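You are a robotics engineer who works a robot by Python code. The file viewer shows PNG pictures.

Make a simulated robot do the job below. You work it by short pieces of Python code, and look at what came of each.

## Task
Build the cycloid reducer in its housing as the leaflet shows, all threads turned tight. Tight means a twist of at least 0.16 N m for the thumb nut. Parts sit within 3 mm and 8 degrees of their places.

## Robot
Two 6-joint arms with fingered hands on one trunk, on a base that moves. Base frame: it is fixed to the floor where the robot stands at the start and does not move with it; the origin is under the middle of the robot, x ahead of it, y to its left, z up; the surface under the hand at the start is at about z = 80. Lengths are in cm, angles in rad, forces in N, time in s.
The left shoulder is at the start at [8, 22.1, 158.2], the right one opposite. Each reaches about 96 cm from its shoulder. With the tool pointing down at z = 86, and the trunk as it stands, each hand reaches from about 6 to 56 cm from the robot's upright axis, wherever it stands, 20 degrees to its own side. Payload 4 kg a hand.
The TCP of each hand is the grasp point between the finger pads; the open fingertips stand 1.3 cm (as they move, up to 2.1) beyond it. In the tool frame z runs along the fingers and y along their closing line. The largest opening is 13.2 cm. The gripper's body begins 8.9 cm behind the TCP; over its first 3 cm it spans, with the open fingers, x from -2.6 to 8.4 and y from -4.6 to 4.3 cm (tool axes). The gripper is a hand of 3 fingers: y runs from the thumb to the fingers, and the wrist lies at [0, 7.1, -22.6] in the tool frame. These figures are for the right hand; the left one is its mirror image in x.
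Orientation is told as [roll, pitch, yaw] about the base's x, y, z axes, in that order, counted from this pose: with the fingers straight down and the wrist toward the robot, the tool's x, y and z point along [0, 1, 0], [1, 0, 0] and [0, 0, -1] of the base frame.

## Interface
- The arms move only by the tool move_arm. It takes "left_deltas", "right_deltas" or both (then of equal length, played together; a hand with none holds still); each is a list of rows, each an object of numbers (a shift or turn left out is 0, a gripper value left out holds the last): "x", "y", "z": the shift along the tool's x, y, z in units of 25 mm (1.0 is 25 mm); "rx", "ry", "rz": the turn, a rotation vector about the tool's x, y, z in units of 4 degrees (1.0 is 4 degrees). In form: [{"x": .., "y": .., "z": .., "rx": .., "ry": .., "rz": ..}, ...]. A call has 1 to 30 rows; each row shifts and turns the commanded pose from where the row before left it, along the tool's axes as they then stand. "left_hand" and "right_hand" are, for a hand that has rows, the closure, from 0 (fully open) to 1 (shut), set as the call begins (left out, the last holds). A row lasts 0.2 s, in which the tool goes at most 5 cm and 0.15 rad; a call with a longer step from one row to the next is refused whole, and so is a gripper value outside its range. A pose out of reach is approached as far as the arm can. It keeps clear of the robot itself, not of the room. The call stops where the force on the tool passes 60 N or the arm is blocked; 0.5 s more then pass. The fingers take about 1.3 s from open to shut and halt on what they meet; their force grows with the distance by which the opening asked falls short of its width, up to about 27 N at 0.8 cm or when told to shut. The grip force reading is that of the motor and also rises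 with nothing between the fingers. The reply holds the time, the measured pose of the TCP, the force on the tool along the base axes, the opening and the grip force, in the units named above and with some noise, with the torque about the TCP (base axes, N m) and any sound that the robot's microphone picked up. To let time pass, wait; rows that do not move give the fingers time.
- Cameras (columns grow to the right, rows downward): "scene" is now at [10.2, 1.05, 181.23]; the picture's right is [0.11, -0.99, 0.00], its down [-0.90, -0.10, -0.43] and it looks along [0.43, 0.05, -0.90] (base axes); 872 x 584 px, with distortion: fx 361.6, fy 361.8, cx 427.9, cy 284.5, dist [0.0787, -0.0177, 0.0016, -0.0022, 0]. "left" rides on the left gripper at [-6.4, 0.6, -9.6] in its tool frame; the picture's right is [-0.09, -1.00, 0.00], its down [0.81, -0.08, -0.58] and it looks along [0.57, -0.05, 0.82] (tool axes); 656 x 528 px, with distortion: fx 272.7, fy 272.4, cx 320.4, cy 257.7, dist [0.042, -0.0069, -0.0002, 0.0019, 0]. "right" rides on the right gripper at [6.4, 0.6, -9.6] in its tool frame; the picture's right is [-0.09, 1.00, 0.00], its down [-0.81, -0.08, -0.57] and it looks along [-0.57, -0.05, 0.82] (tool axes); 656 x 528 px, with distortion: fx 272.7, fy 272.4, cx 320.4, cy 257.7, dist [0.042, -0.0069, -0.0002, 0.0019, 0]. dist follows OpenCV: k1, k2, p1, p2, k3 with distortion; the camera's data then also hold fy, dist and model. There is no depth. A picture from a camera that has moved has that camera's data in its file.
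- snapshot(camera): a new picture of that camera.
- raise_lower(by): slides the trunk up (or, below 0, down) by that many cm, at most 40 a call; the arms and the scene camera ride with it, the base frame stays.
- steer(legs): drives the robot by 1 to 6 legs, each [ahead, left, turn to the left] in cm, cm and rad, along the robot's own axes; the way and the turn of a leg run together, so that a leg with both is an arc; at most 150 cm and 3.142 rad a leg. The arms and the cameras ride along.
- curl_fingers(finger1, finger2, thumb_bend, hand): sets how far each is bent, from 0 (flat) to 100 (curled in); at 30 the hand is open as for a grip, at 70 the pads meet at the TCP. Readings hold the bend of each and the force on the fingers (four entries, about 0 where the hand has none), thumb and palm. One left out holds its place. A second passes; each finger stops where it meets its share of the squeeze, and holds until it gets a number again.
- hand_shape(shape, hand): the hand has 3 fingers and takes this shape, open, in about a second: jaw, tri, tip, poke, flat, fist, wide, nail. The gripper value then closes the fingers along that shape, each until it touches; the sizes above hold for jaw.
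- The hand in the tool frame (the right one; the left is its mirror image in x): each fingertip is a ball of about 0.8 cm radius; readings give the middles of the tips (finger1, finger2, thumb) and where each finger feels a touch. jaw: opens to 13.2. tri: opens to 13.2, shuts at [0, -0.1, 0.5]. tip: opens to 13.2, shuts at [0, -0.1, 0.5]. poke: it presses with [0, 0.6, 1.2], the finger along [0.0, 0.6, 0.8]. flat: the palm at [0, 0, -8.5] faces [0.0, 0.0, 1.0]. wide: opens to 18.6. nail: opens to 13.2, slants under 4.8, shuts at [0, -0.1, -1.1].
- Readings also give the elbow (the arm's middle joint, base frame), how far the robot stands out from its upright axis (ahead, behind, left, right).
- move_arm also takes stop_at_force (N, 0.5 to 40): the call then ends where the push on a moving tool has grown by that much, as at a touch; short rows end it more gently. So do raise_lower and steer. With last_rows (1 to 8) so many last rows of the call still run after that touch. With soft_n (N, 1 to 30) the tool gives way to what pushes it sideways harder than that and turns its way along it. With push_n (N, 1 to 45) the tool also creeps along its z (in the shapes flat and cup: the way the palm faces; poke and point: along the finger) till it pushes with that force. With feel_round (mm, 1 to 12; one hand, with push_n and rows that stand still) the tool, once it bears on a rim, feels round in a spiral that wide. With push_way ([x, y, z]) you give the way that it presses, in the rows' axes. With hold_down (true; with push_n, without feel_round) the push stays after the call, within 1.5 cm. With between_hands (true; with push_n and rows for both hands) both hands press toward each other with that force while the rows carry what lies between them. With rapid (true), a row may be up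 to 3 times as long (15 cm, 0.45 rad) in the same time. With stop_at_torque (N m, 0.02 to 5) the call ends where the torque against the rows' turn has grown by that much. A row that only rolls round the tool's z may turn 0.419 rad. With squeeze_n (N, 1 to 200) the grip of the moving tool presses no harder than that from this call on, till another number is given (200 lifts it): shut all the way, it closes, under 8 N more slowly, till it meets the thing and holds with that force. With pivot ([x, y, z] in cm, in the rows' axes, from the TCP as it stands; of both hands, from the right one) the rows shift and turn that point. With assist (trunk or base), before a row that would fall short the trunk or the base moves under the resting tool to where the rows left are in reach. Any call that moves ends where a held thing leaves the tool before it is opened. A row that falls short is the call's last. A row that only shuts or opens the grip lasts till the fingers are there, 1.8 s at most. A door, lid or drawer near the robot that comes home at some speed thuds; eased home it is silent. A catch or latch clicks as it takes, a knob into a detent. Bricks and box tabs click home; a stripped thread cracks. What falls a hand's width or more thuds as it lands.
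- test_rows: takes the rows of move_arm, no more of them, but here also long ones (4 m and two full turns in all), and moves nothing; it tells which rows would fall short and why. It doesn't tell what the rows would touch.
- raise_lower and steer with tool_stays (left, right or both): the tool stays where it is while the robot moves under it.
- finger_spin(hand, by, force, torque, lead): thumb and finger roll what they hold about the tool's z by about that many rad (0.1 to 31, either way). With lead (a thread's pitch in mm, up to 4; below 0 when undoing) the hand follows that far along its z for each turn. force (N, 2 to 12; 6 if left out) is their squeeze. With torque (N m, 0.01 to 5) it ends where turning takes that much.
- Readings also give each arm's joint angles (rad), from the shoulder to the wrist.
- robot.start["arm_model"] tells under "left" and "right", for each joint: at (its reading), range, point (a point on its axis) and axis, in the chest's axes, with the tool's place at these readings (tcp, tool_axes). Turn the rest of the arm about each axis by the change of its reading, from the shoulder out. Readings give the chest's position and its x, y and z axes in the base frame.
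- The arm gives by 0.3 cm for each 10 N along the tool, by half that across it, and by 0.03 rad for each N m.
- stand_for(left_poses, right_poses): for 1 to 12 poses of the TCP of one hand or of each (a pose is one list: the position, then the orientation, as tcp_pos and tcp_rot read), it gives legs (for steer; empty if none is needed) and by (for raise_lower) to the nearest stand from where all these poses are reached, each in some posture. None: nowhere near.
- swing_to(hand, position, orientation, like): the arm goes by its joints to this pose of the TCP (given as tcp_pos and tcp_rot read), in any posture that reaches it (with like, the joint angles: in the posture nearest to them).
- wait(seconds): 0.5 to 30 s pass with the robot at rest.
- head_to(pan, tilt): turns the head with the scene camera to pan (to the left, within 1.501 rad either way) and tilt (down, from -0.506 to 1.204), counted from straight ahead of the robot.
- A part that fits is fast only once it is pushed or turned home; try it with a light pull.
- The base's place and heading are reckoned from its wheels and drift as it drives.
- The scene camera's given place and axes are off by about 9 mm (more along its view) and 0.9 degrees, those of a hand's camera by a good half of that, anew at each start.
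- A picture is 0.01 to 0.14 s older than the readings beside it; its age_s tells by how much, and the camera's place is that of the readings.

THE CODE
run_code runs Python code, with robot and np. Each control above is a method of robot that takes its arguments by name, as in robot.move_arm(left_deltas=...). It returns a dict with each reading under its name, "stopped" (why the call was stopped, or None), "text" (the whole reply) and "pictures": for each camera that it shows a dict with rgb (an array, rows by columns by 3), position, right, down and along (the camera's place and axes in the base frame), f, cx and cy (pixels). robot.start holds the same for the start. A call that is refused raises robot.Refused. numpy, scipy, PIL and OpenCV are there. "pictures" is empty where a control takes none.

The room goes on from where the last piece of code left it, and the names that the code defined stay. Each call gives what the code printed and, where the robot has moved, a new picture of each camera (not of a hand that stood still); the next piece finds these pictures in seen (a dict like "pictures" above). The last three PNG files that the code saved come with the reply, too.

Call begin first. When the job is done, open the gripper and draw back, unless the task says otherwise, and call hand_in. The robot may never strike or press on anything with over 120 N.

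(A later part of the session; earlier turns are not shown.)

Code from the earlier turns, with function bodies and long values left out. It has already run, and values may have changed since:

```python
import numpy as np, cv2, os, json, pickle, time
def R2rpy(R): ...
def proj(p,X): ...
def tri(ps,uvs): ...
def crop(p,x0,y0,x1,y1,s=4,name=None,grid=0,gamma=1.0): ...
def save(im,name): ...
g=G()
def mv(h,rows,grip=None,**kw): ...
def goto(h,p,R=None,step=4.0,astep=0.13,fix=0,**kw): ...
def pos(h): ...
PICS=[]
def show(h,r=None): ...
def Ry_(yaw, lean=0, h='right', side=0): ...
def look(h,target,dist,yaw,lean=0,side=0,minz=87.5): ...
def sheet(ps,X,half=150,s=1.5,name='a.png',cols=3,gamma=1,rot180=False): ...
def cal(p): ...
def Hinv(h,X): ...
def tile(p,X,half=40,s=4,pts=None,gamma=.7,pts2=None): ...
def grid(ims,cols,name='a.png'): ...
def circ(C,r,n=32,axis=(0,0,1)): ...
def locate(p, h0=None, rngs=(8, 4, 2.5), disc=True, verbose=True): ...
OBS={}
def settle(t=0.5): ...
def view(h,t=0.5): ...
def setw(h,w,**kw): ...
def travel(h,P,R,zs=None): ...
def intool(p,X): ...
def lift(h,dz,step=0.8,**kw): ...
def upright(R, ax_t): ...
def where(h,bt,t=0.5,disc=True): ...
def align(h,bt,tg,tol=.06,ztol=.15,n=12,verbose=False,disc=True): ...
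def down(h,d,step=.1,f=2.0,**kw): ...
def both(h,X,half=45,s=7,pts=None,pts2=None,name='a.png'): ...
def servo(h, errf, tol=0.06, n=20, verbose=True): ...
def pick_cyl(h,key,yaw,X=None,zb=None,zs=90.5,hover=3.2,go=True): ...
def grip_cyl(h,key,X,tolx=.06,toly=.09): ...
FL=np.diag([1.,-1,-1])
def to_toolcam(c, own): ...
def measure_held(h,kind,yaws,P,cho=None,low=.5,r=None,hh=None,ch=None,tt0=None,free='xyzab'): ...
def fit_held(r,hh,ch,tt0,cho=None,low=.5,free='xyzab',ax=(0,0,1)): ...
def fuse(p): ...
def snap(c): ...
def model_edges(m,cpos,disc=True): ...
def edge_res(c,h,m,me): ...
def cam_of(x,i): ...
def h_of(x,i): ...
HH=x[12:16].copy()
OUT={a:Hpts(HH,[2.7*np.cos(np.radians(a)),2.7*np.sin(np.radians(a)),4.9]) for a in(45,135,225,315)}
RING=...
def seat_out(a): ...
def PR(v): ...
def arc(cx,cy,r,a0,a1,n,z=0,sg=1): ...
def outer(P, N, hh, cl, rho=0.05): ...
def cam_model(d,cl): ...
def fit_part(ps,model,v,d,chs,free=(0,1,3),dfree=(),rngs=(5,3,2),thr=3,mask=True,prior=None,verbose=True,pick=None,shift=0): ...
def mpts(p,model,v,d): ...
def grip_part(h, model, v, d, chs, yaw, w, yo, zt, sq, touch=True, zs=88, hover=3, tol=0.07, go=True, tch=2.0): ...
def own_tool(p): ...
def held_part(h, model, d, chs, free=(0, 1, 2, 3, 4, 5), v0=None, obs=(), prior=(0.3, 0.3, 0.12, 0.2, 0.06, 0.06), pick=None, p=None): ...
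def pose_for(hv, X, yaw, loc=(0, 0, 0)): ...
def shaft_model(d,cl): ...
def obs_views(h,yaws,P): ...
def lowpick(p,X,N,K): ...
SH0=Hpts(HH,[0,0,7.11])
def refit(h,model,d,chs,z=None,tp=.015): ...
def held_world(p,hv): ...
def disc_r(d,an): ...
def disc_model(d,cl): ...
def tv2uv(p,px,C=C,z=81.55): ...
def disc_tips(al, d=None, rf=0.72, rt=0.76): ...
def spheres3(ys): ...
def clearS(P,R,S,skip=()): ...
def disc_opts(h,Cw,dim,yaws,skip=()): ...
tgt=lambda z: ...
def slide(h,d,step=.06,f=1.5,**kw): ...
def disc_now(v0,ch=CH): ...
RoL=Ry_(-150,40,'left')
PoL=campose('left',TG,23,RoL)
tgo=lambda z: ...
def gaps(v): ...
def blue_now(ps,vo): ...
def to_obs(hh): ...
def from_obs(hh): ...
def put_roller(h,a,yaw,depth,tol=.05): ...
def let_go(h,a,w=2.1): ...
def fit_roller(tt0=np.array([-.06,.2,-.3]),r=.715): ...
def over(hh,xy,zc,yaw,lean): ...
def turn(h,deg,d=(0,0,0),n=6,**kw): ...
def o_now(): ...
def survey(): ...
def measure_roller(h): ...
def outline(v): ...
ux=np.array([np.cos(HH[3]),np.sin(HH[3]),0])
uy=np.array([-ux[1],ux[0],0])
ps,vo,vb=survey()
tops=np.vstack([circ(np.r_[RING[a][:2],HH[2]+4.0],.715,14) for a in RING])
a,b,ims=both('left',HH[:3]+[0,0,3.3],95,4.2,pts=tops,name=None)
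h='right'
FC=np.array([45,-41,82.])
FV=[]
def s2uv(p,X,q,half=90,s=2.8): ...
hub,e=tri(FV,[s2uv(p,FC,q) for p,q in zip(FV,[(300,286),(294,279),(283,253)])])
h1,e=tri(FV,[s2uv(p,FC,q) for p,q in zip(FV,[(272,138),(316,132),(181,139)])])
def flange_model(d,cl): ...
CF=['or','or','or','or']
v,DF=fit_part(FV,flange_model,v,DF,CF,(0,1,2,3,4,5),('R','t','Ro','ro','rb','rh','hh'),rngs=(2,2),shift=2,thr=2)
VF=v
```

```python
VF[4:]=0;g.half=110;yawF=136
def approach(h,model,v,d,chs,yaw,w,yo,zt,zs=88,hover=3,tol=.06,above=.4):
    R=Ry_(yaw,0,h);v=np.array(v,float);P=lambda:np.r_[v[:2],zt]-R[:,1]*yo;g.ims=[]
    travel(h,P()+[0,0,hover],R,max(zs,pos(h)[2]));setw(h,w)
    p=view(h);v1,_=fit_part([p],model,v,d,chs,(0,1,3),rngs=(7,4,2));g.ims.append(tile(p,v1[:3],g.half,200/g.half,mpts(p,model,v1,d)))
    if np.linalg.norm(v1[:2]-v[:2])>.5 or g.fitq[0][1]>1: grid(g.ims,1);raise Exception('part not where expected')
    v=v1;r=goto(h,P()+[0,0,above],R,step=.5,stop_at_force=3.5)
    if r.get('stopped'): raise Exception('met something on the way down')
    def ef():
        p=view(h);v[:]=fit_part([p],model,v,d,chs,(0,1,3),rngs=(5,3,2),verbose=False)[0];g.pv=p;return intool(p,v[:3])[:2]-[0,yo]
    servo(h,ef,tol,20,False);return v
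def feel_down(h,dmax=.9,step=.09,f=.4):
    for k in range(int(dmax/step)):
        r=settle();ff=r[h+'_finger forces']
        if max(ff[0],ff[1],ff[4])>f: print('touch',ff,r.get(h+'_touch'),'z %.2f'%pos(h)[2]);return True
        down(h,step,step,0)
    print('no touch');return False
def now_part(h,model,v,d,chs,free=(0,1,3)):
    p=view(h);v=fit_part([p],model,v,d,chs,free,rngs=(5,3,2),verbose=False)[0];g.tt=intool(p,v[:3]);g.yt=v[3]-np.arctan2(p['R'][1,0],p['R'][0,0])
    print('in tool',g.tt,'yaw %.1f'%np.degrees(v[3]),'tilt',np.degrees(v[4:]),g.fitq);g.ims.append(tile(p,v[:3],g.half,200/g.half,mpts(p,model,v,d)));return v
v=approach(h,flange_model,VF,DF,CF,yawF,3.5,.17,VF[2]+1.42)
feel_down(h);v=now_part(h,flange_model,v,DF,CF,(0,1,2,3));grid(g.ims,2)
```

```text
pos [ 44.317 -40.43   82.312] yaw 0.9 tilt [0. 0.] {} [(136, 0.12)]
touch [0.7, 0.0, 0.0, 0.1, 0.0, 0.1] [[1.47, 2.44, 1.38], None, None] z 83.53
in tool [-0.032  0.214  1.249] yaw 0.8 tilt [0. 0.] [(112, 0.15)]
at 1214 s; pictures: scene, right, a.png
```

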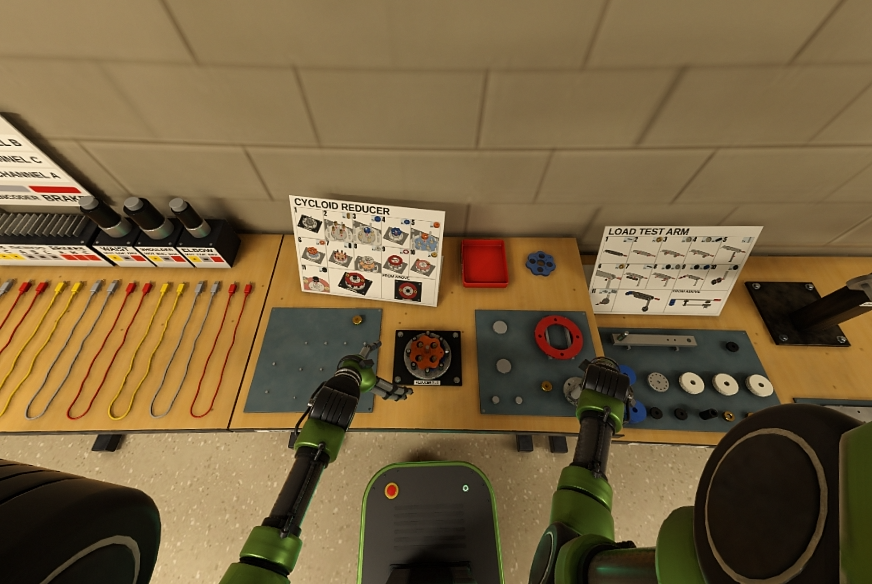

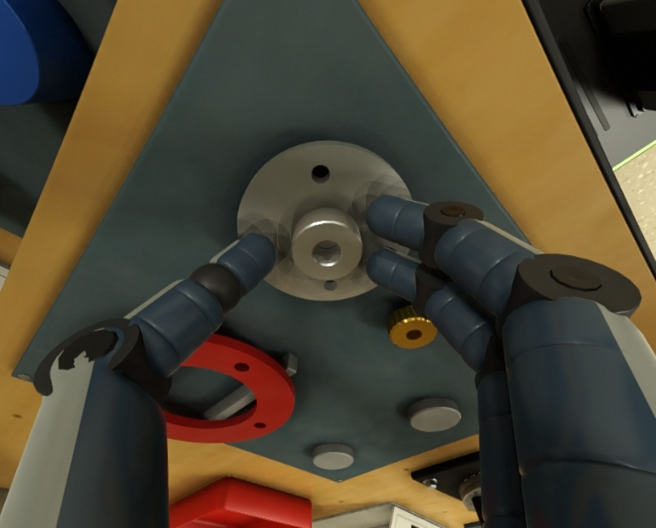

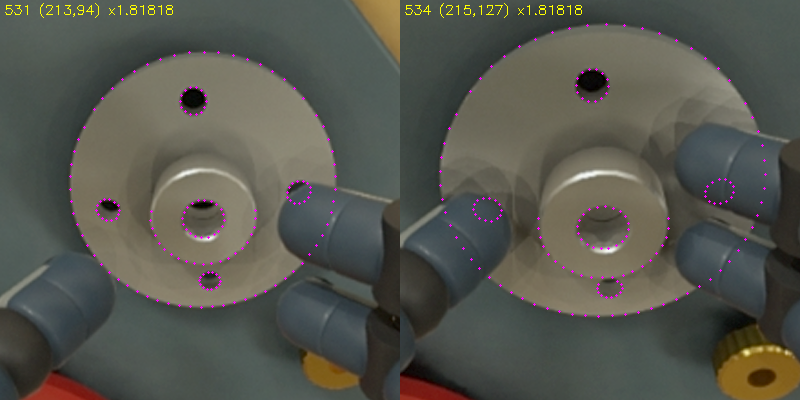

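```python
r=mv(h,[{}],1.0,squeeze_n=7);r=settle();show(h);print(r[h+'_fingertips'],r.get(h+'_touch'))
lift(h,.6,.15);r=settle();show(h);hv=held_part(h,flange_model,DF,CF)
if r[h+'_gripper_width']>1.5:
    lift(h,2.5,.4);r=settle();show(h);hv=held_part(h,flange_model,DF,CF,v0=hv)
grid(g.ims[-2:],2)
```

```text
right t 1215.7 pos [ 44.54 -40.47  83.52] rpy [ -0.2   0.2 136.1] F [-0.8  0.3  2. ] T [0.   0.02 0.01] w 2.17 gf 7.2 ff [4.6, 2.9, 0.0, 0.1, 6.7, 0.0] []
[[1.16, 1.85, 0.49], [-1.16, 1.91, 0.47], [-0.01, -1.93, 0.44]] [[0.94, 1.34, 0.83], [-0.84, 1.34, 0.58], [-0.06, -1.32, 0.48]]
right t 1217.3 pos [ 44.42 -40.56  84.09] rpy [ -0.2   0.2 136.1] F [ 0.4  0.  -1.1] T [-0.03 -0.01 -0.01] w 2.0 gf 4.6 ff [2.8, 1.9, 0.1, 0.0, 4.7, 0.0] []
pos [-0.061 -0.129 -1.291] yaw 135.9 tilt [0.711 0.137] {} [(100, 0.12)]
right t 1220.1 pos [ 44.27 -40.44  86.56] rpy [ -0.2   0.2 136.1] F [-0.9 -0.3 -0.7] T [ 0.01  0.   -0.04] w 2.01 gf 6.8 ff [3.7, 3.0, 0.1, 0.0, 6.5, 0.1] []
pos [-0.047 -0.117 -1.268] yaw 136.3 tilt [-0.596  0.884] {} [(96, 0.15)]
at 1221 s; pictures: scene, right, a.png
```

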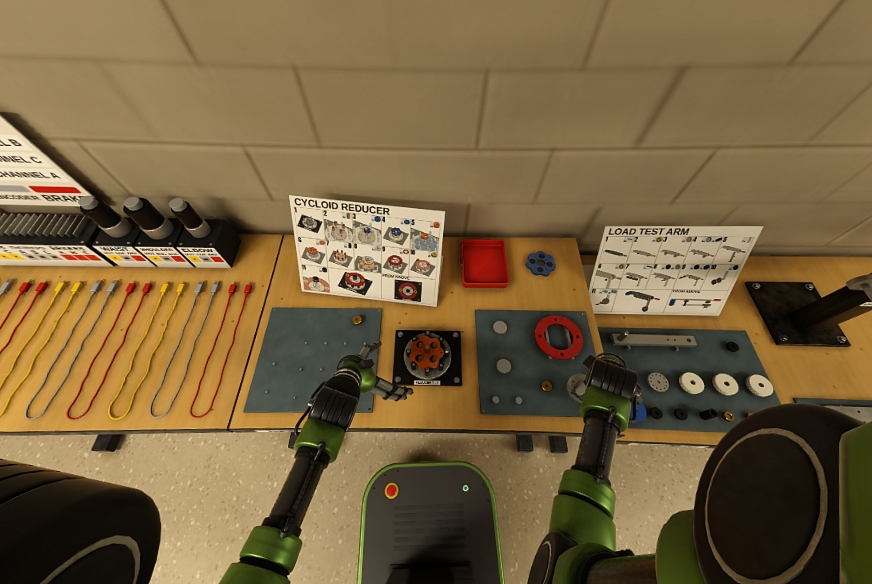

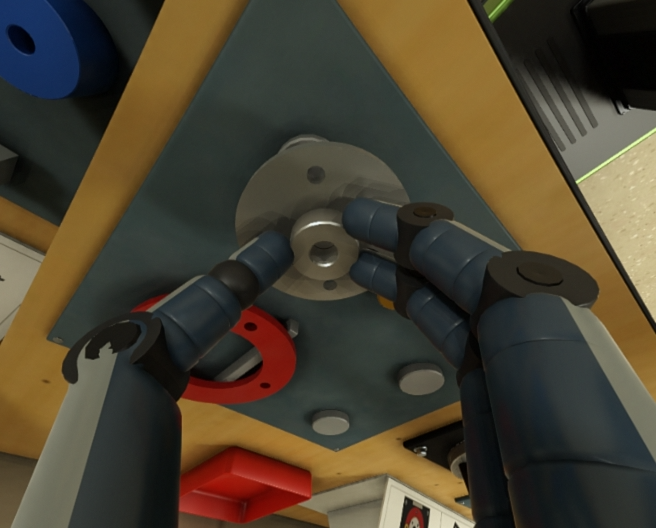

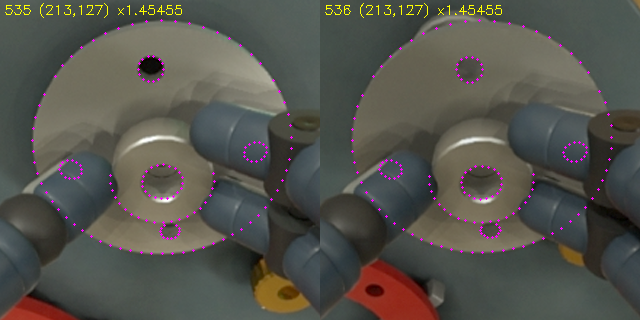

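```python
P,R,bt=pose_for(hv,SH0+[0,0,3.0],HH[3],(0,0,-DF['t']));print(P,np.degrees(R2rpy(R)),bt)
travel(h,[50,-20,93],R,93);g.ims=[];H=[]
for k in range(2):
    p=view(h);H.append(held_part(h,flange_model,DF,CF,v0=hv,p=p))
travel(h,P,R,93);settle()
a=locate(snap(h),rngs=(5,3,2));b=locate(snap('left'),rngs=(5,3,2))
hv=np.mean(H,0);vw=held_world(a,hv);print(Hinv(HH,vw[:3]),np.degrees(vw[3:]))
g.ims=[tile(a,vw[:3],110,3.6,mpts(a,flange_model,vw,DF)),tile(b,vw[:3],80,4.95,mpts(b,flange_model,vw,DF))[::-1,::-1]]
grid(g.ims,2)
```

```text
[55.341 -1.461 92.84 ] [ -0.596   0.884 130.854] [-0.041  0.126  1.843]
pos [-0.058 -0.14  -1.255] yaw 136.8 tilt [-0.522 -0.025] {} [(83, 0.16)]
pos [-0.058 -0.141 -1.256] yaw 136.8 tilt [-0.534  0.024] {} [(82, 0.14)]
view 539 right n 91 rms 0.16 shift at pins [0.034 0.053 0.034] turn [ 0.037 -0.057  0.062]
view 540 left n 98 rms 0.18 shift at pins [ 0.     0.129 -0.006] turn [ 0.036  0.108 -0.06 ]
[[ -0.066   0.028  10.592]
 [-56.047  -1.97  -83.58 ]] []
Traceback (most recent call last):
  File "code148", line 8, in <module>
    g.ims=[tile(a,vw[:3],110,3.6,mpts(a,flange_model,vw,DF)),tile(b,vw[:3],80,4.95,mpts(b,flange_model,vw,DF))[::-1,::-1]]
                                 ~~~~^^^^^^^^^^^^^^^^^^^^^^
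IndexError: tuple index out of range
at 1229 s; pictures: scene, right
```

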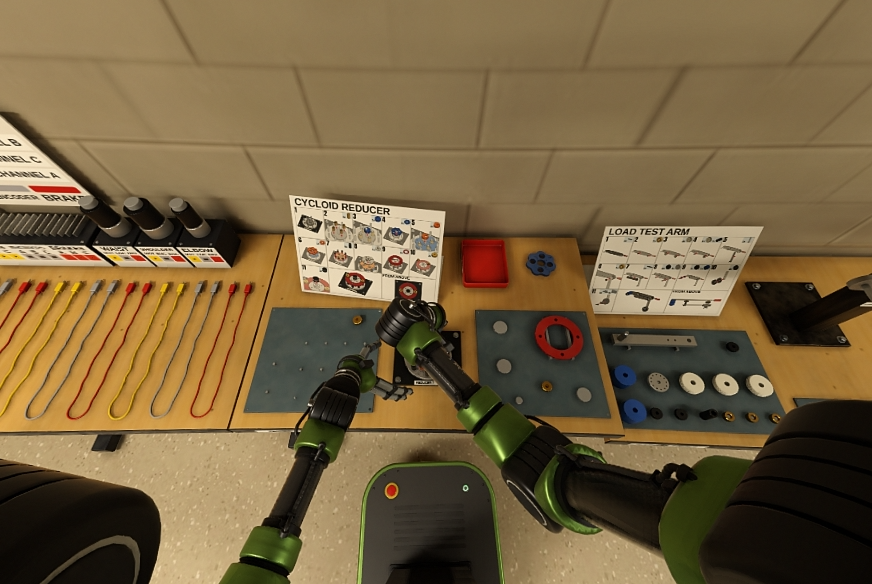

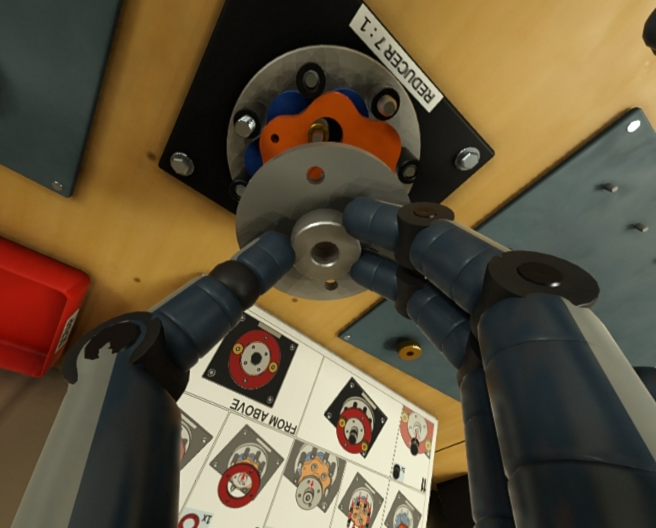

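```python
def wpose(p,hv):
    o=p['fromarm'](p['tcp']);Rt=np.array([p['fromarm'](p['tcp']+p['R'][:,i])-o for i in range(3)]).T@FL
    Rp=Rt@PR(hv);z=Rp[:,2];v=np.r_[o+Rt@hv[:3],0,z[0]/z[2],z[1]/z[2]];M=PR(v).T@Rp;v[3]=np.arctan2(M[1,0],M[0,0]);return v
def tellv(v,s=''): print(s,'housing frame',Hinv(HH,v[:3]),'yaw %.2f'%np.degrees(v[3]-HH[3]),'tilt',np.degrees(v[4:]))
def check(h,model,d,hv,half=110,name='a.png'):
    o='right' if h=='left' else 'left'
    a=locate(snap(h),rngs=(5,3,2),verbose=False);b=locate(snap(o),rngs=(5,3,2),verbose=False);vw=wpose(a,hv);tellv(vw)
    grid([tile(a,vw[:3],half,396/half,mpts(a,model,vw,d)),tile(b,vw[:3],half*8/11,396/(half*8/11),mpts(b,model,vw,d))[::-1,::-1]],2,name);return a,b,vw
a,b,vw=check(h,flange_model,DF,hv)
```

```text
housing frame [-0.066  0.029 10.592] yaw 0.11 tilt [-0.539  0.784]
at 1229 s; pictures: a.png
```

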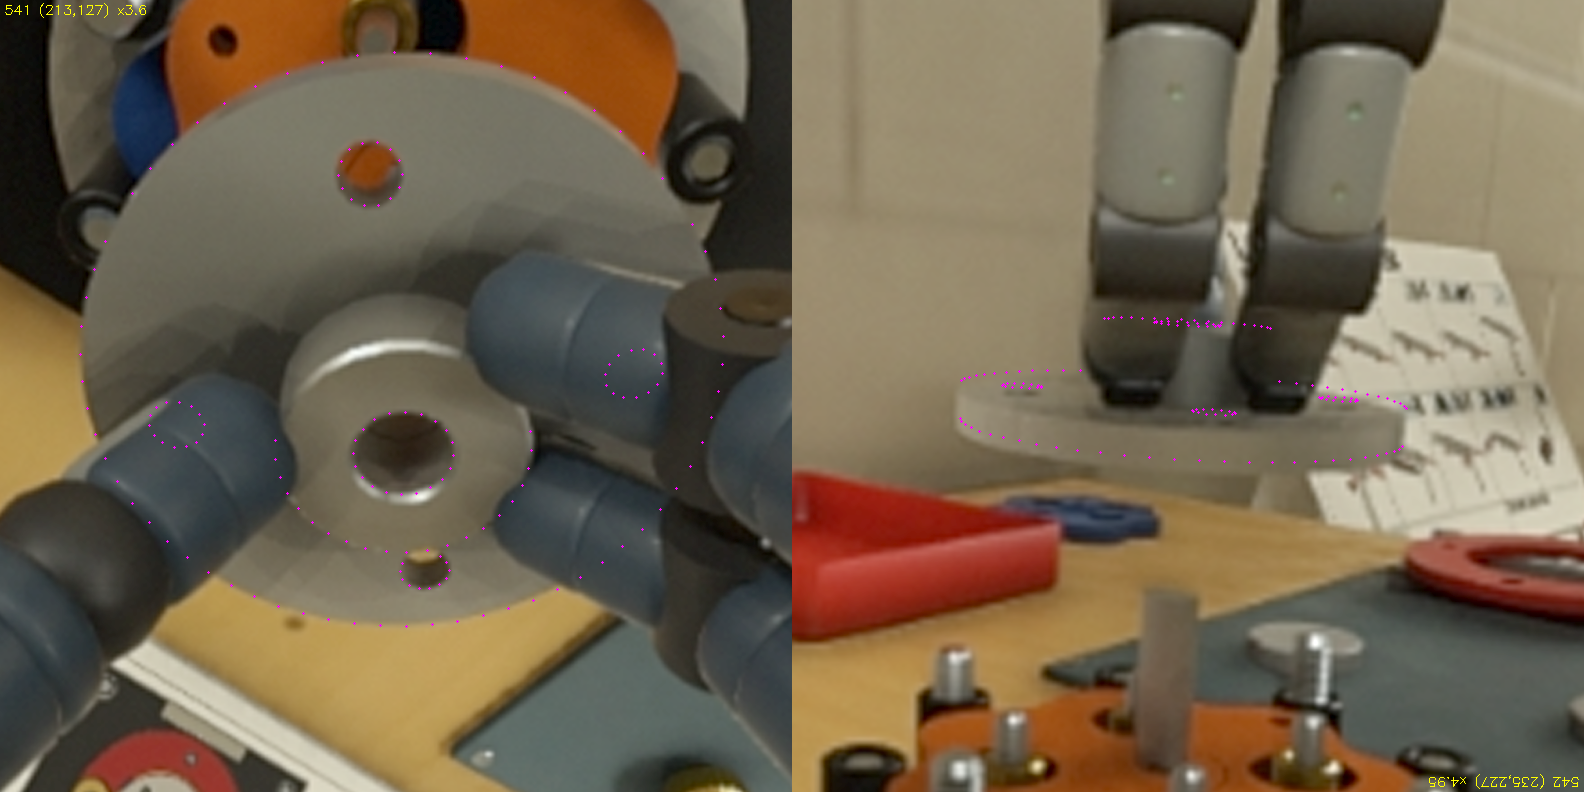

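```python
DF={k:x*2.7/2.676 for k,x in DF.items()};DF['Ro']=2.7;print(DF)
H=[]
for p in PICS[537:539]:
    H.append(held_part(h,flange_model,DF,CF,v0=hv,p=cal(p)))
hv=np.mean(H,0)
a,b,vw=check(h,flange_model,DF,hv)
```

```text
{'R': np.float64(3.6994574603816655), 't': np.float64(0.5802161863052394), 'Ro': 2.7, 'ro': np.float64(0.32463826983427724), 'rb': np.float64(0.545840411437871), 'rh': np.float64(1.3872673810107152), 'hh': np.float64(1.1245231742706148)}
pos [-0.111 -0.137 -1.343] yaw 136.8 tilt [-0.524 -0.028] {} [(83, 0.16)]
pos [-0.111 -0.138 -1.343] yaw 136.8 tilt [-0.536  0.021] {} [(82, 0.14)]
 housing frame [-0.024  0.062 10.505] yaw 0.11 tilt [-0.539  0.784]
at 1229 s; pictures: a.png
```

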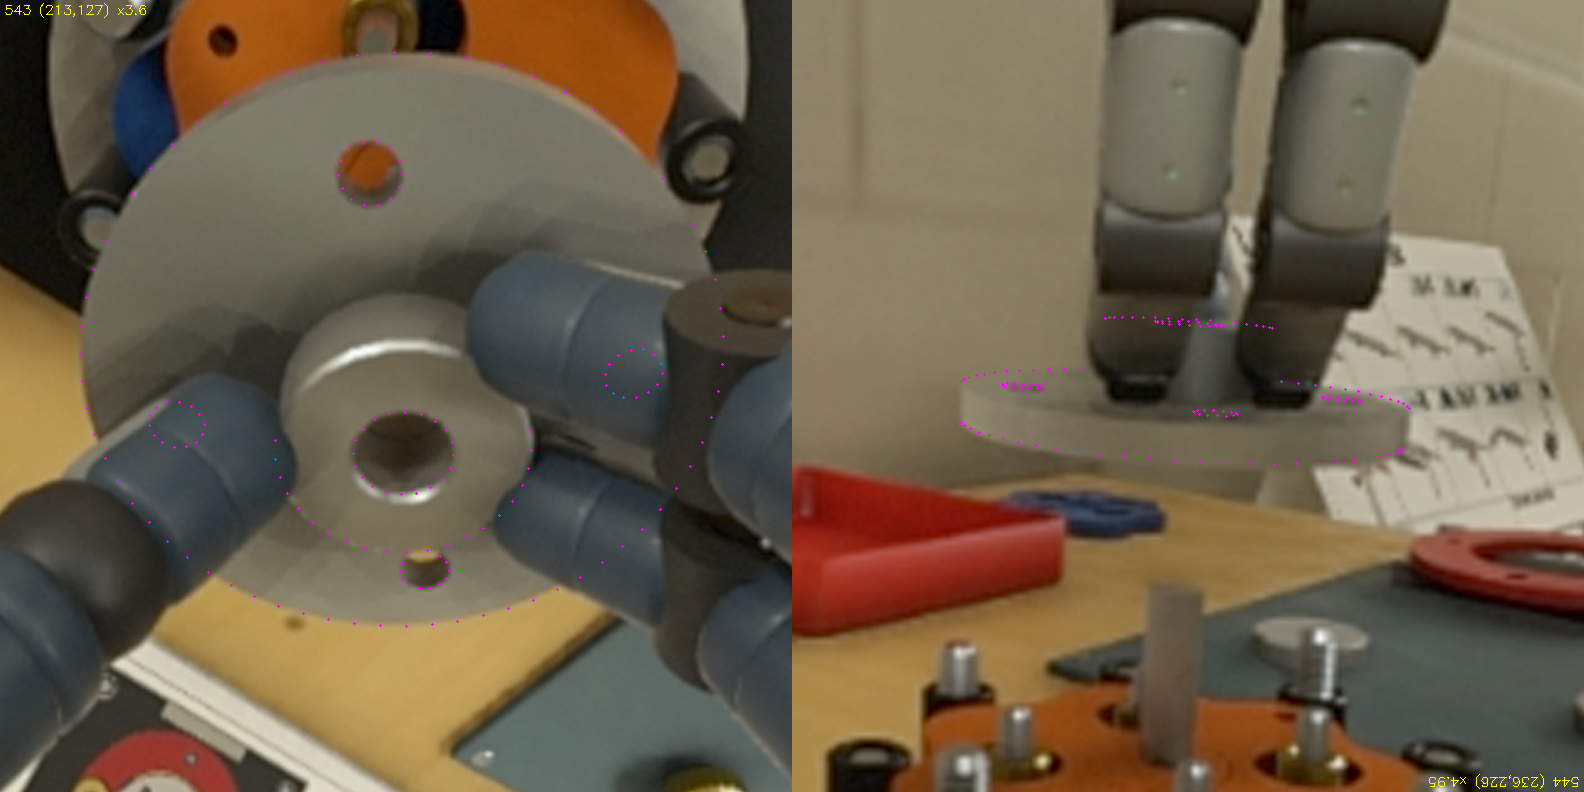

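```python
P,R,bt=pose_for(hv,SH0+[0,0,.5],HH[3],(0,0,-DF['t']))
goto(h,P,R,step=.6);align(h,bt,SH0+[0,0,.3],.035,n=20)
tellv(wpose(g.last,hv))
r=down(h,2.15,.1,3.0);B=where(h,bt);show(h);tellv(wpose(g.last,hv))
a,b,vw=check(h,flange_model,DF,hv)
```

```text
aligned [ 0.004 -0.034  0.005] edges 83 rms 0.08
 housing frame [-0.018  0.026  7.996] yaw 0.12 tilt [ 0.212 -0.116]
right t 1236.9 pos [55.27 -1.44 88.09] rpy [ -0.5  -0.2 130.5] F [-0.8  0.7 -1.2] T [-0.01 -0.01  0.02] w 1.88 gf 7.0 ff [3.1, 3.6, 0.0, 0.0, 5.6, 0.1] []
 housing frame [-0.001  0.09   5.799] yaw 0.11 tilt [ 0.16  -0.121]
 housing frame [-0.001  0.09   5.798] yaw 0.11 tilt [ 0.16  -0.121]
at 1237 s; pictures: scene, right, a.png
```

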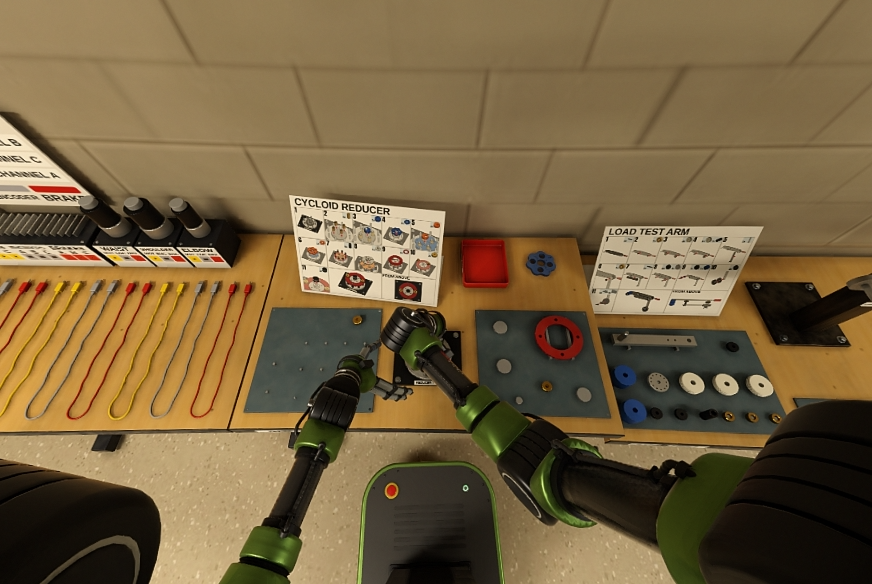

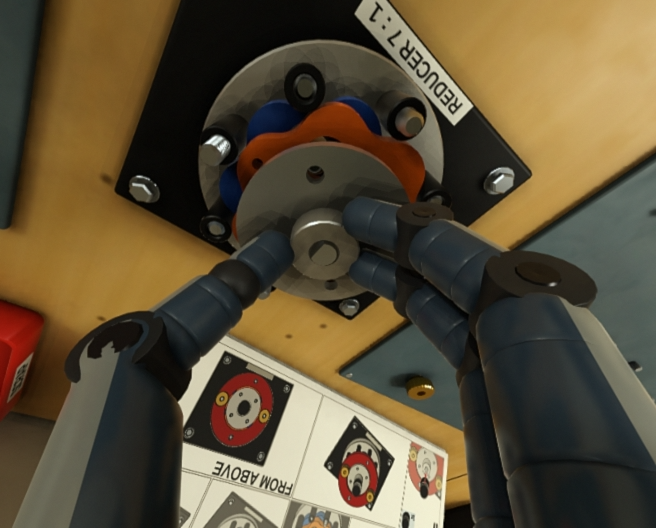

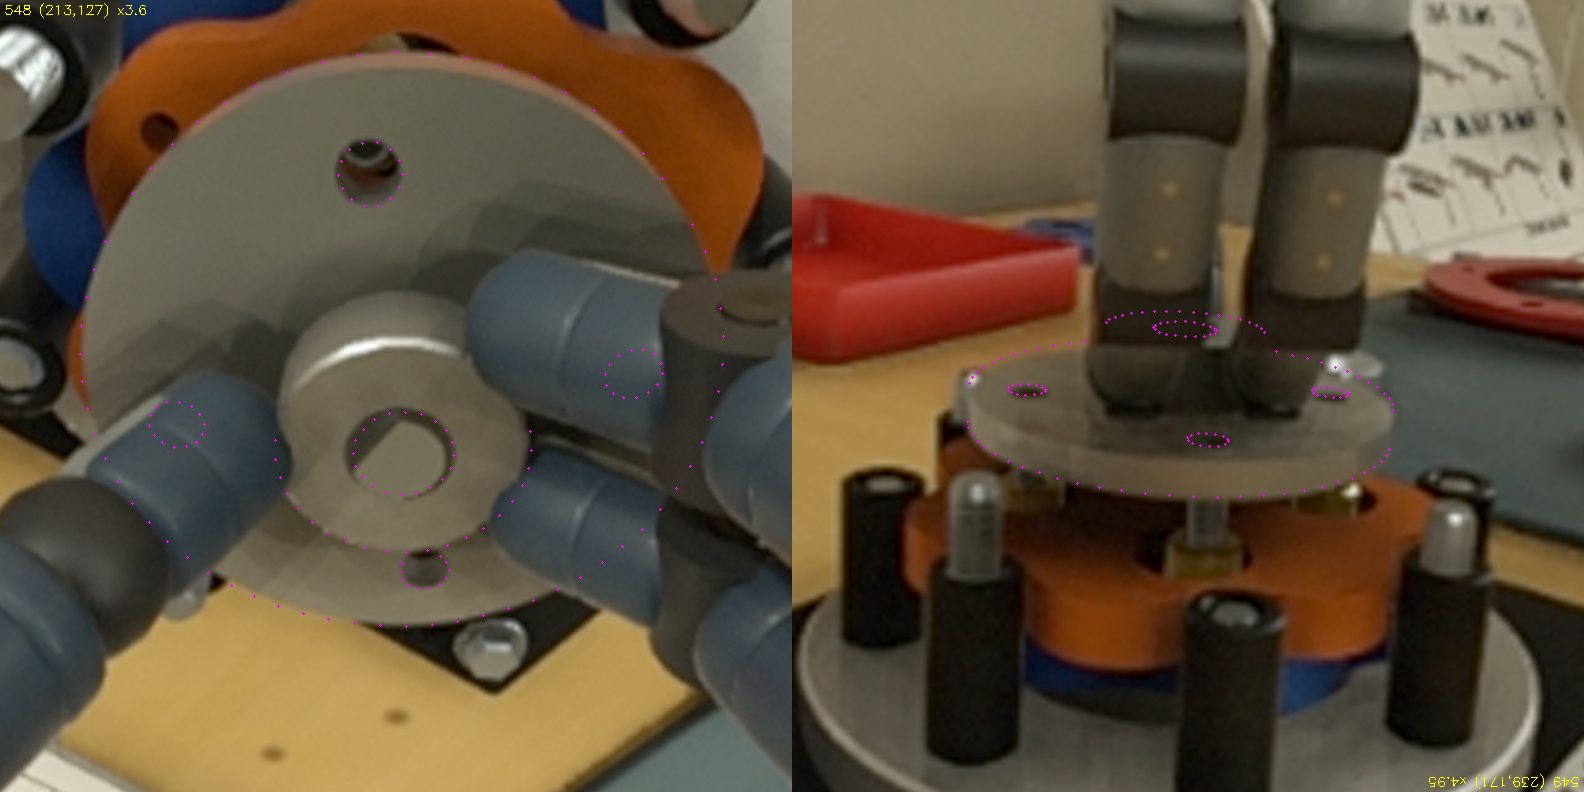

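```python
slide(h,[0,-.06,-.1],.06,0);r=down(h,.9,.07,3.0);B=where(h,bt);show(h);tellv(wpose(g.last,hv))
a,b,vw=check(h,flange_model,DF,hv)
```

```text
right t 1241.1 pos [55.29 -1.51 87.14] rpy [ -0.5  -0.2 130.5] F [-1.  -0.2 -0.5] T [ 0.03 -0.02 -0.03] w 2.0 gf 6.2 ff [3.4, 3.9, 0.0, 0.0, 6.5, 0.1] []
 housing frame [-0.005  0.028  4.835] yaw 0.10 tilt [ 0.152 -0.139]
 housing frame [-0.004  0.028  4.835] yaw 0.10 tilt [ 0.159 -0.134]
at 1241 s; pictures: scene, right, a.png
```

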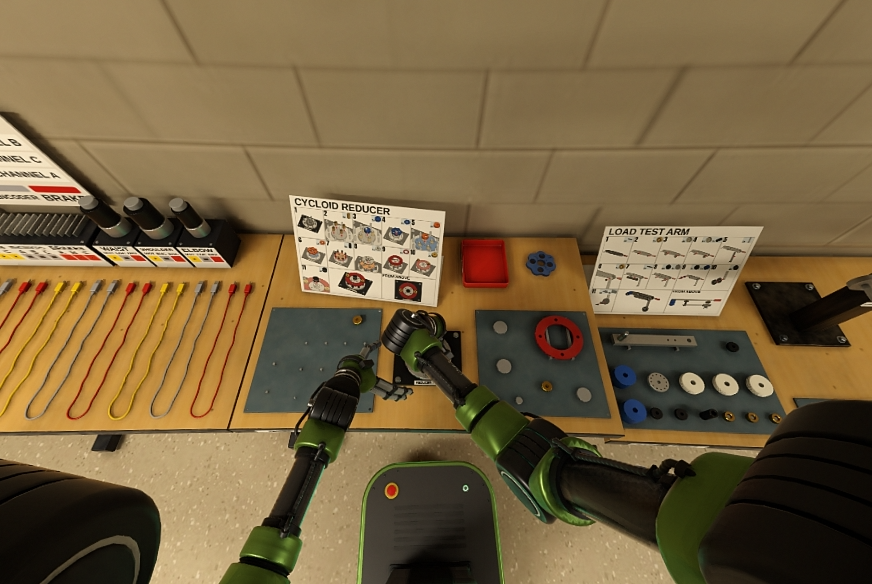

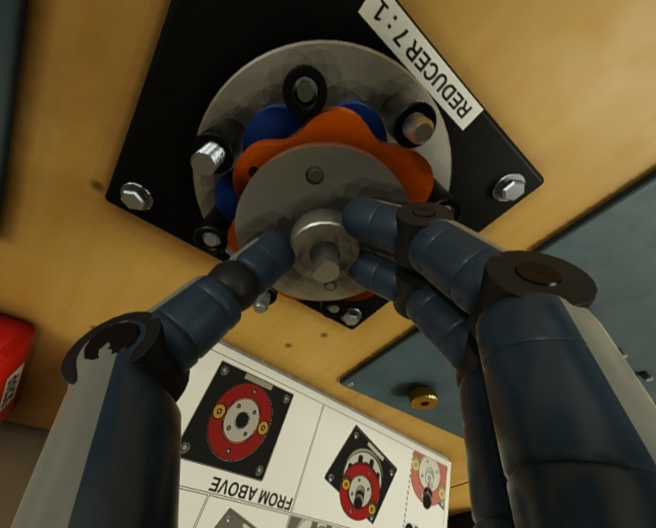

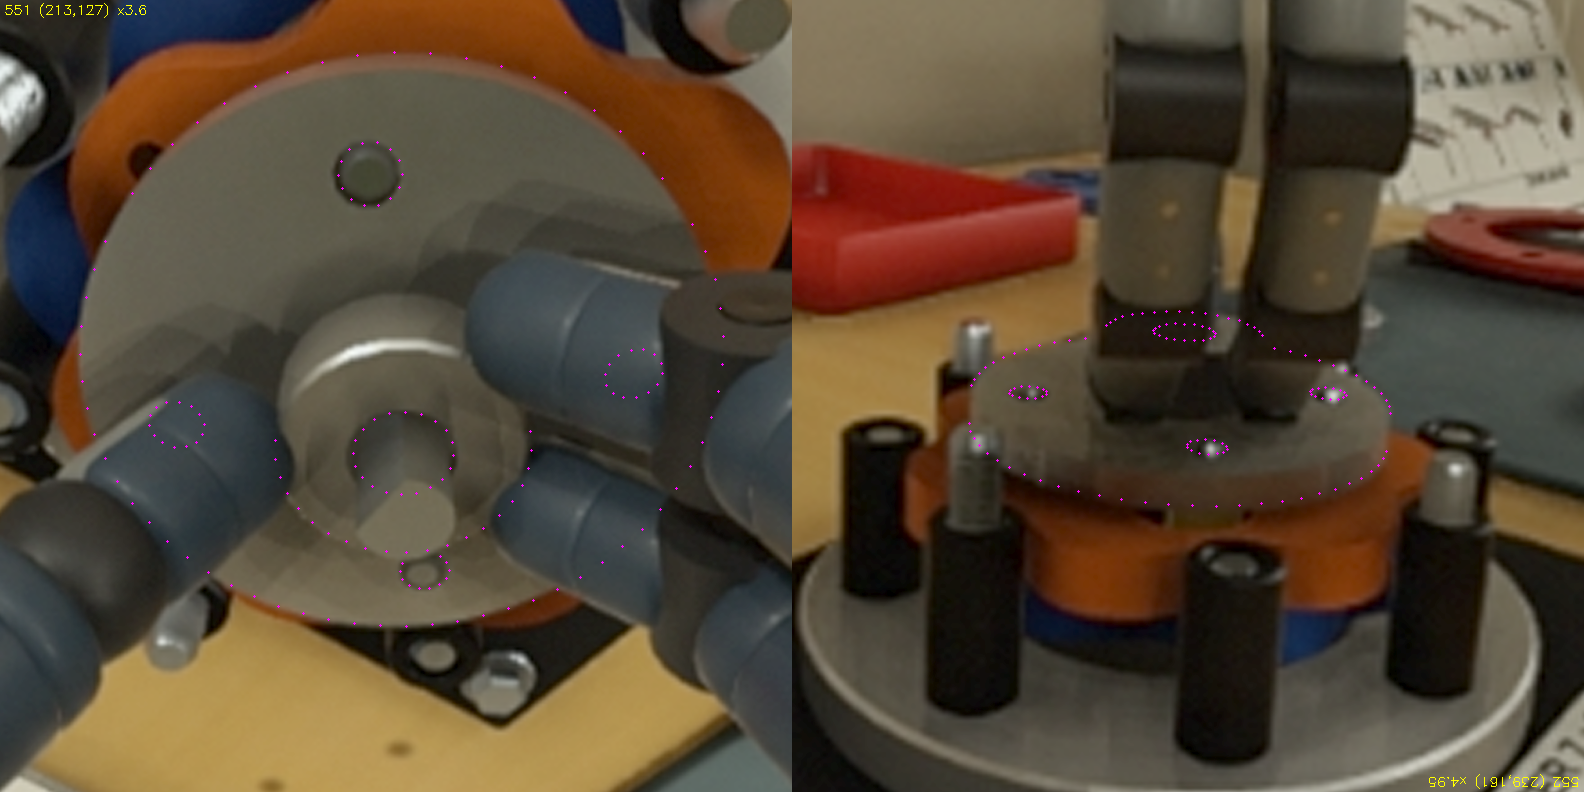

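```python
r=down(h,.33,.05,3.0);B=where(h,bt);show(h);tellv(wpose(g.last,hv))
setw(h,3.2);r=settle();show(h);lift(h,5.5,.7);setw(h,13.2);settle()
a=locate(snap(h),rngs=(5,3,2),verbose=False);b=locate(snap('left'),rngs=(5,3,2),verbose=False)
v0=np.r_[HH[:2],HH[2]+4.55,HH[3],0,0]
def pk(p,X,N,K): return K>0
vf,_=fit_part([a],flange_model,v0,DF,['blueb','or','or','or'],(0,1,2,3),rngs=(3,2),verbose=True);tellv(vf)
grid([tile(a,v0[:3],110,3.6,mpts(a,flange_model,v0,DF)),tile(b,v0[:3],80,4.95,mpts(b,flange_model,v0,DF))[::-1,::-1]],2)
```

```text
STOPPED: stopped in row 7 (right hand): the force on the tool changed by as much as was asked; the commanded pose now lies on the row's line, as far along as the tool got
right t 1243.6 pos [55.32 -1.41 87.02] rpy [ -0.5  -0.2 130.5] F [-0.2 -1.2 -0.1] T [-0.01  0.03 -0.02] w 2.05 gf 7.4 ff [3.5, 3.6, 0.0, 0.0, 6.8, 0.0] []
 housing frame [-0.013  0.068  4.734] yaw 0.07 tilt [ 0.189 -0.111]
right t 1245.4 pos [55.23 -1.3  87.06] rpy [ -0.6  -0.2 130.5] F [-2.5  3.3  3.6] T [-0.02 -0.02  0.01] w 3.06 gf 0.1 ff [0.0, 0.0, 0.1, 0.0, 5.4, 0.0] []
pos [55.314 -1.295 85.624] yaw -2.8 tilt [0. 0.] {} [(154, 0.2)]
 housing frame [-0.01   0.052  4.737] yaw -0.03 tilt [0. 0.]
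at 1249 s; pictures: scene, right, a.png
```

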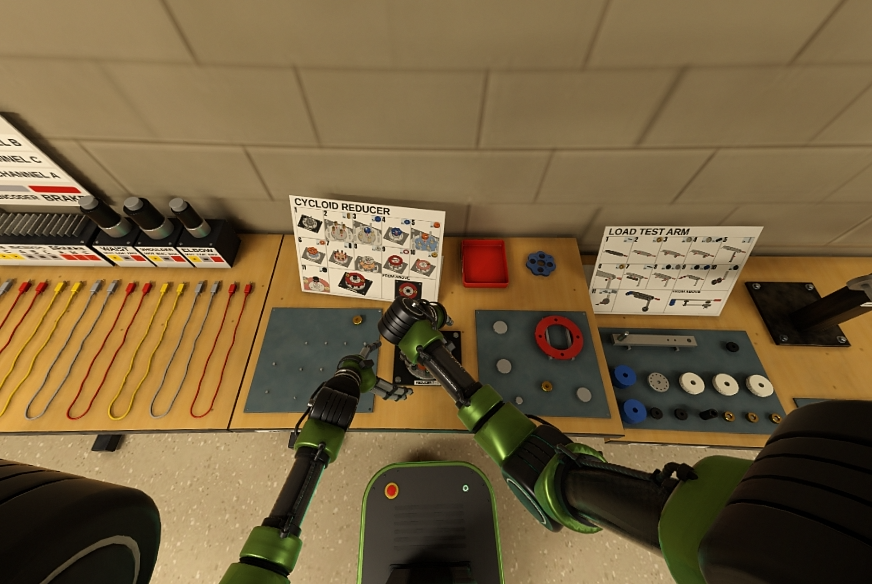

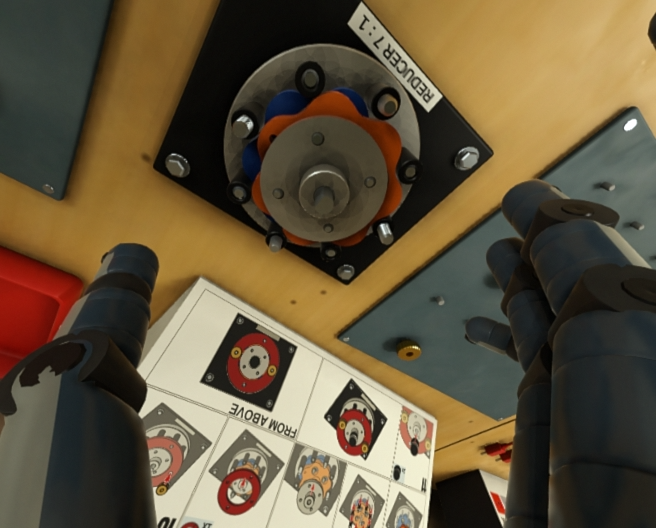

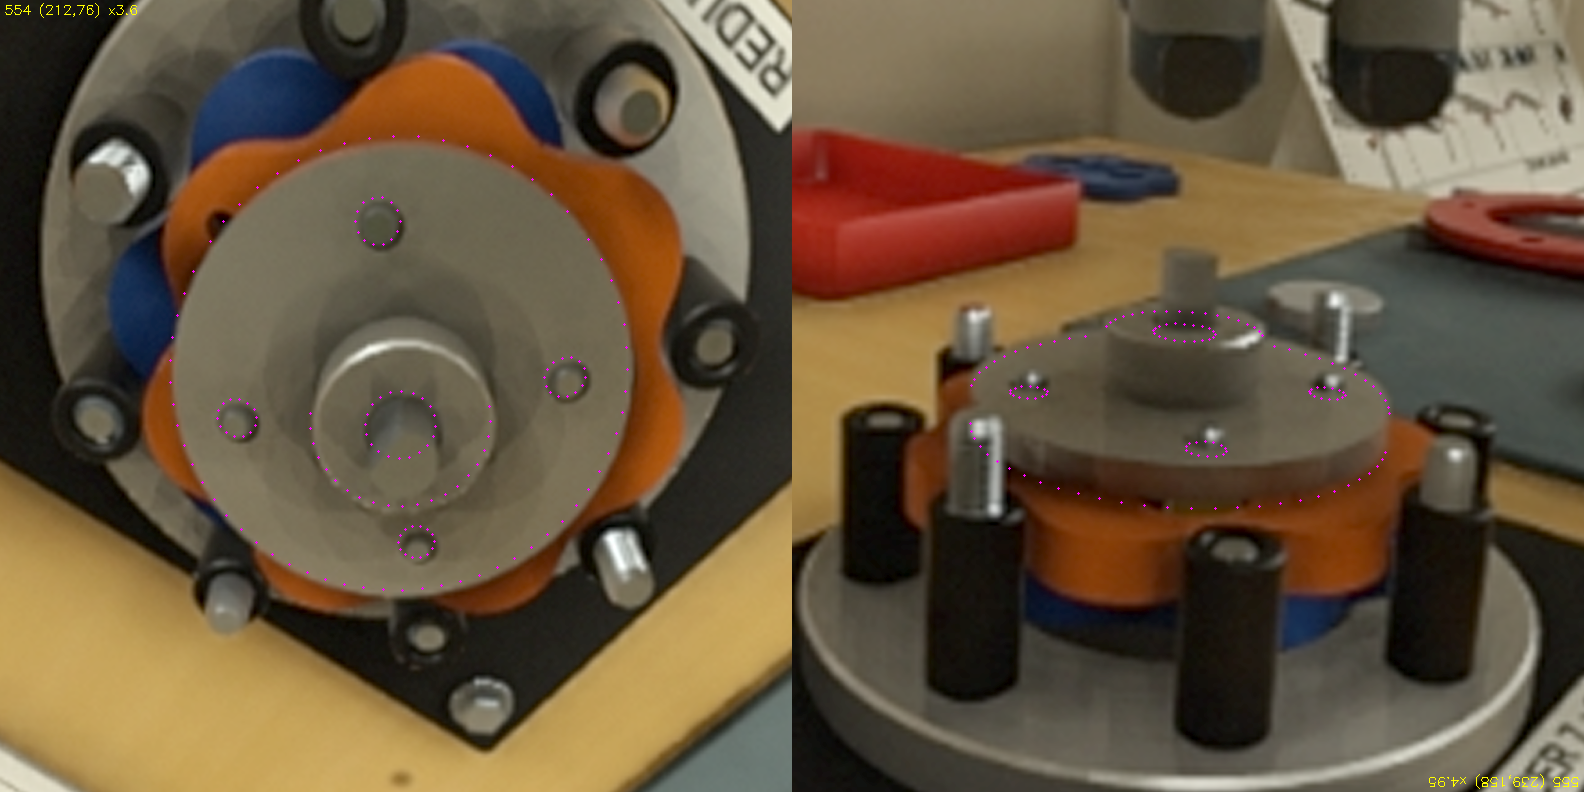

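```python
ims=[]
for i,an_ in((526,135),(527,225),(549,135)):
    p=locate(PICS[i],rngs=(5,3,2),verbose=False)
    X=np.r_[OUT[an_][:2],HH[2]+3.96]
    ims.append(tile(p,X,22,11,pts=circ(X+[0,0,.17],.57,20),pts2=circ(X+[0,0,-.05],.57,20))[::-1,::-1])
grid(ims,3)
vf2,_=fit_part([a],flange_model,vf,DF,['blueb','or','or','or'],(0,1,2,3,4,5),rngs=(2,2),verbose=True);tellv(vf2)
grid([tile(b,vf[:3],55,10,mpts(b,flange_model,vf,DF))[::-1,::-1]],1,'b.png')
```

```text
pos [55.315 -1.294 85.615] yaw -2.8 tilt [-0.246 -0.199] {} [(154, 0.24)]
 housing frame [-0.01   0.053  4.729] yaw -0.03 tilt [-0.246 -0.199]
at 1249 s; pictures: a.png, b.png
```

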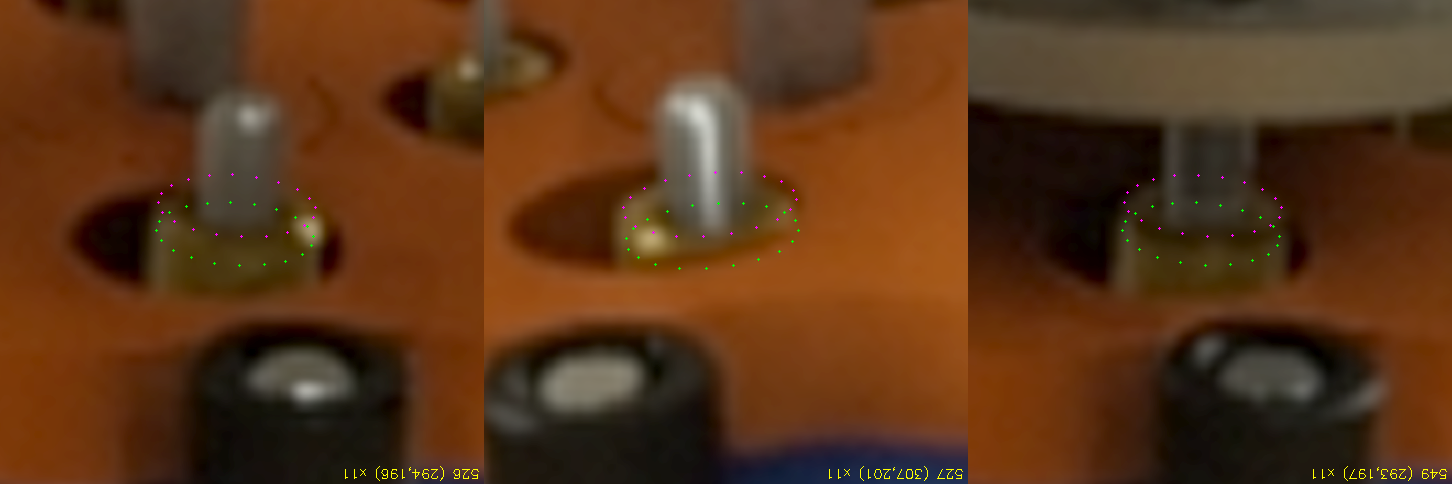

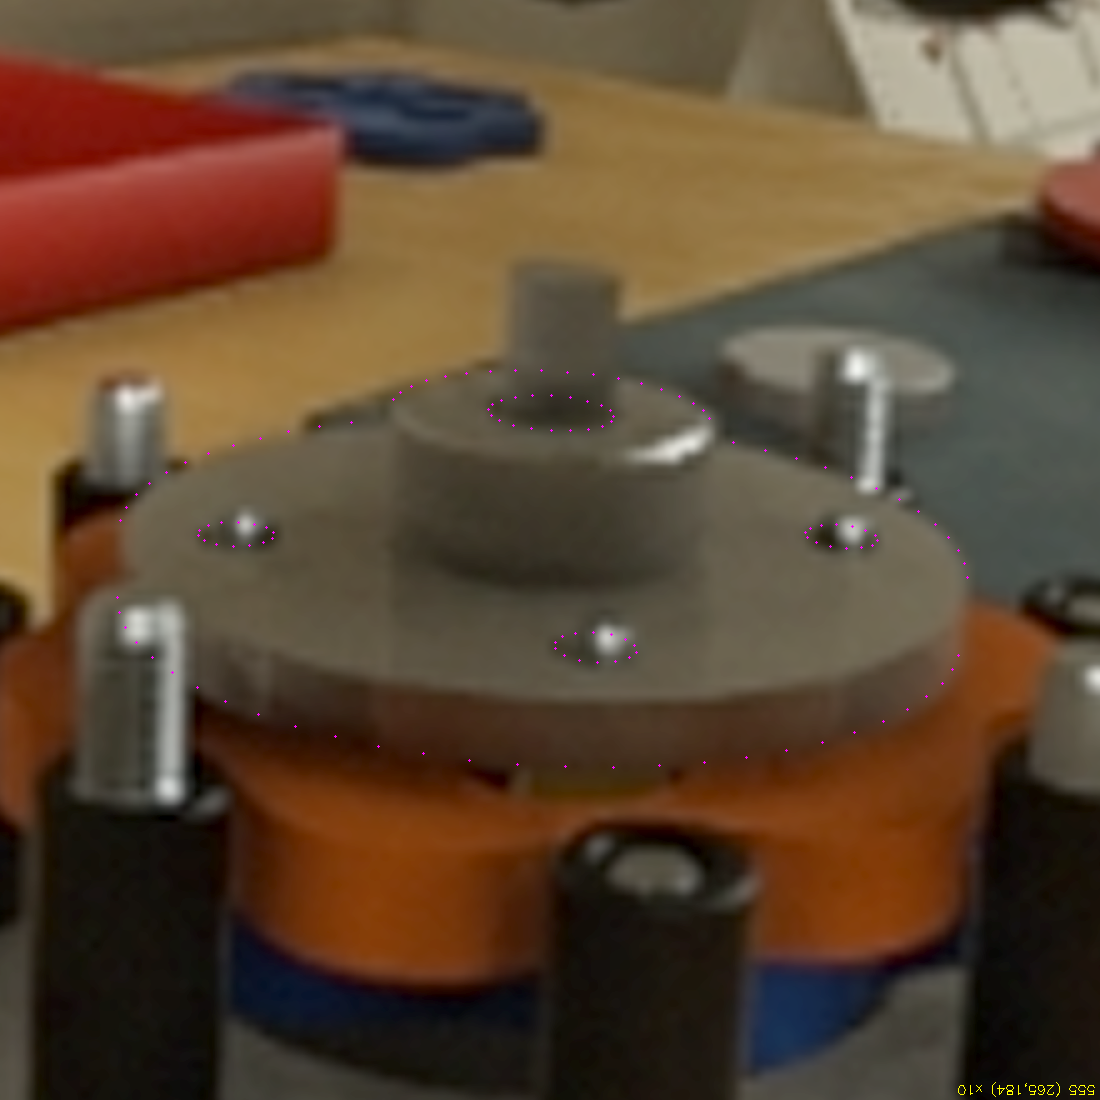

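```python
VFL=vf;OBS['flange']=(*HH[:2],HH[2]+4.72,3.7);OBS['hub']=(*HH[:2],HH[2]+5.85,1.4);OBS['ped4']=(44.35,-40.4,81.6,1.5)
RCc=np.array([59.6,-39.2,82.2]);RV=[]
travel(h,[52,-28,94],Ry_(130,0))
for yaw,lean,dist in((130,0,21),(140,-20,19),(90,-15,19),(75,10,21)):
    p=look(h,RCc,dist,yaw,lean,minz=85.5)
    if p is not None: RV.append(cal(p))
sheet(RV,RCc,130,2.2,cols=2,gamma=.8)
```

```text
at 1262 s; pictures: scene, right, a.png
```

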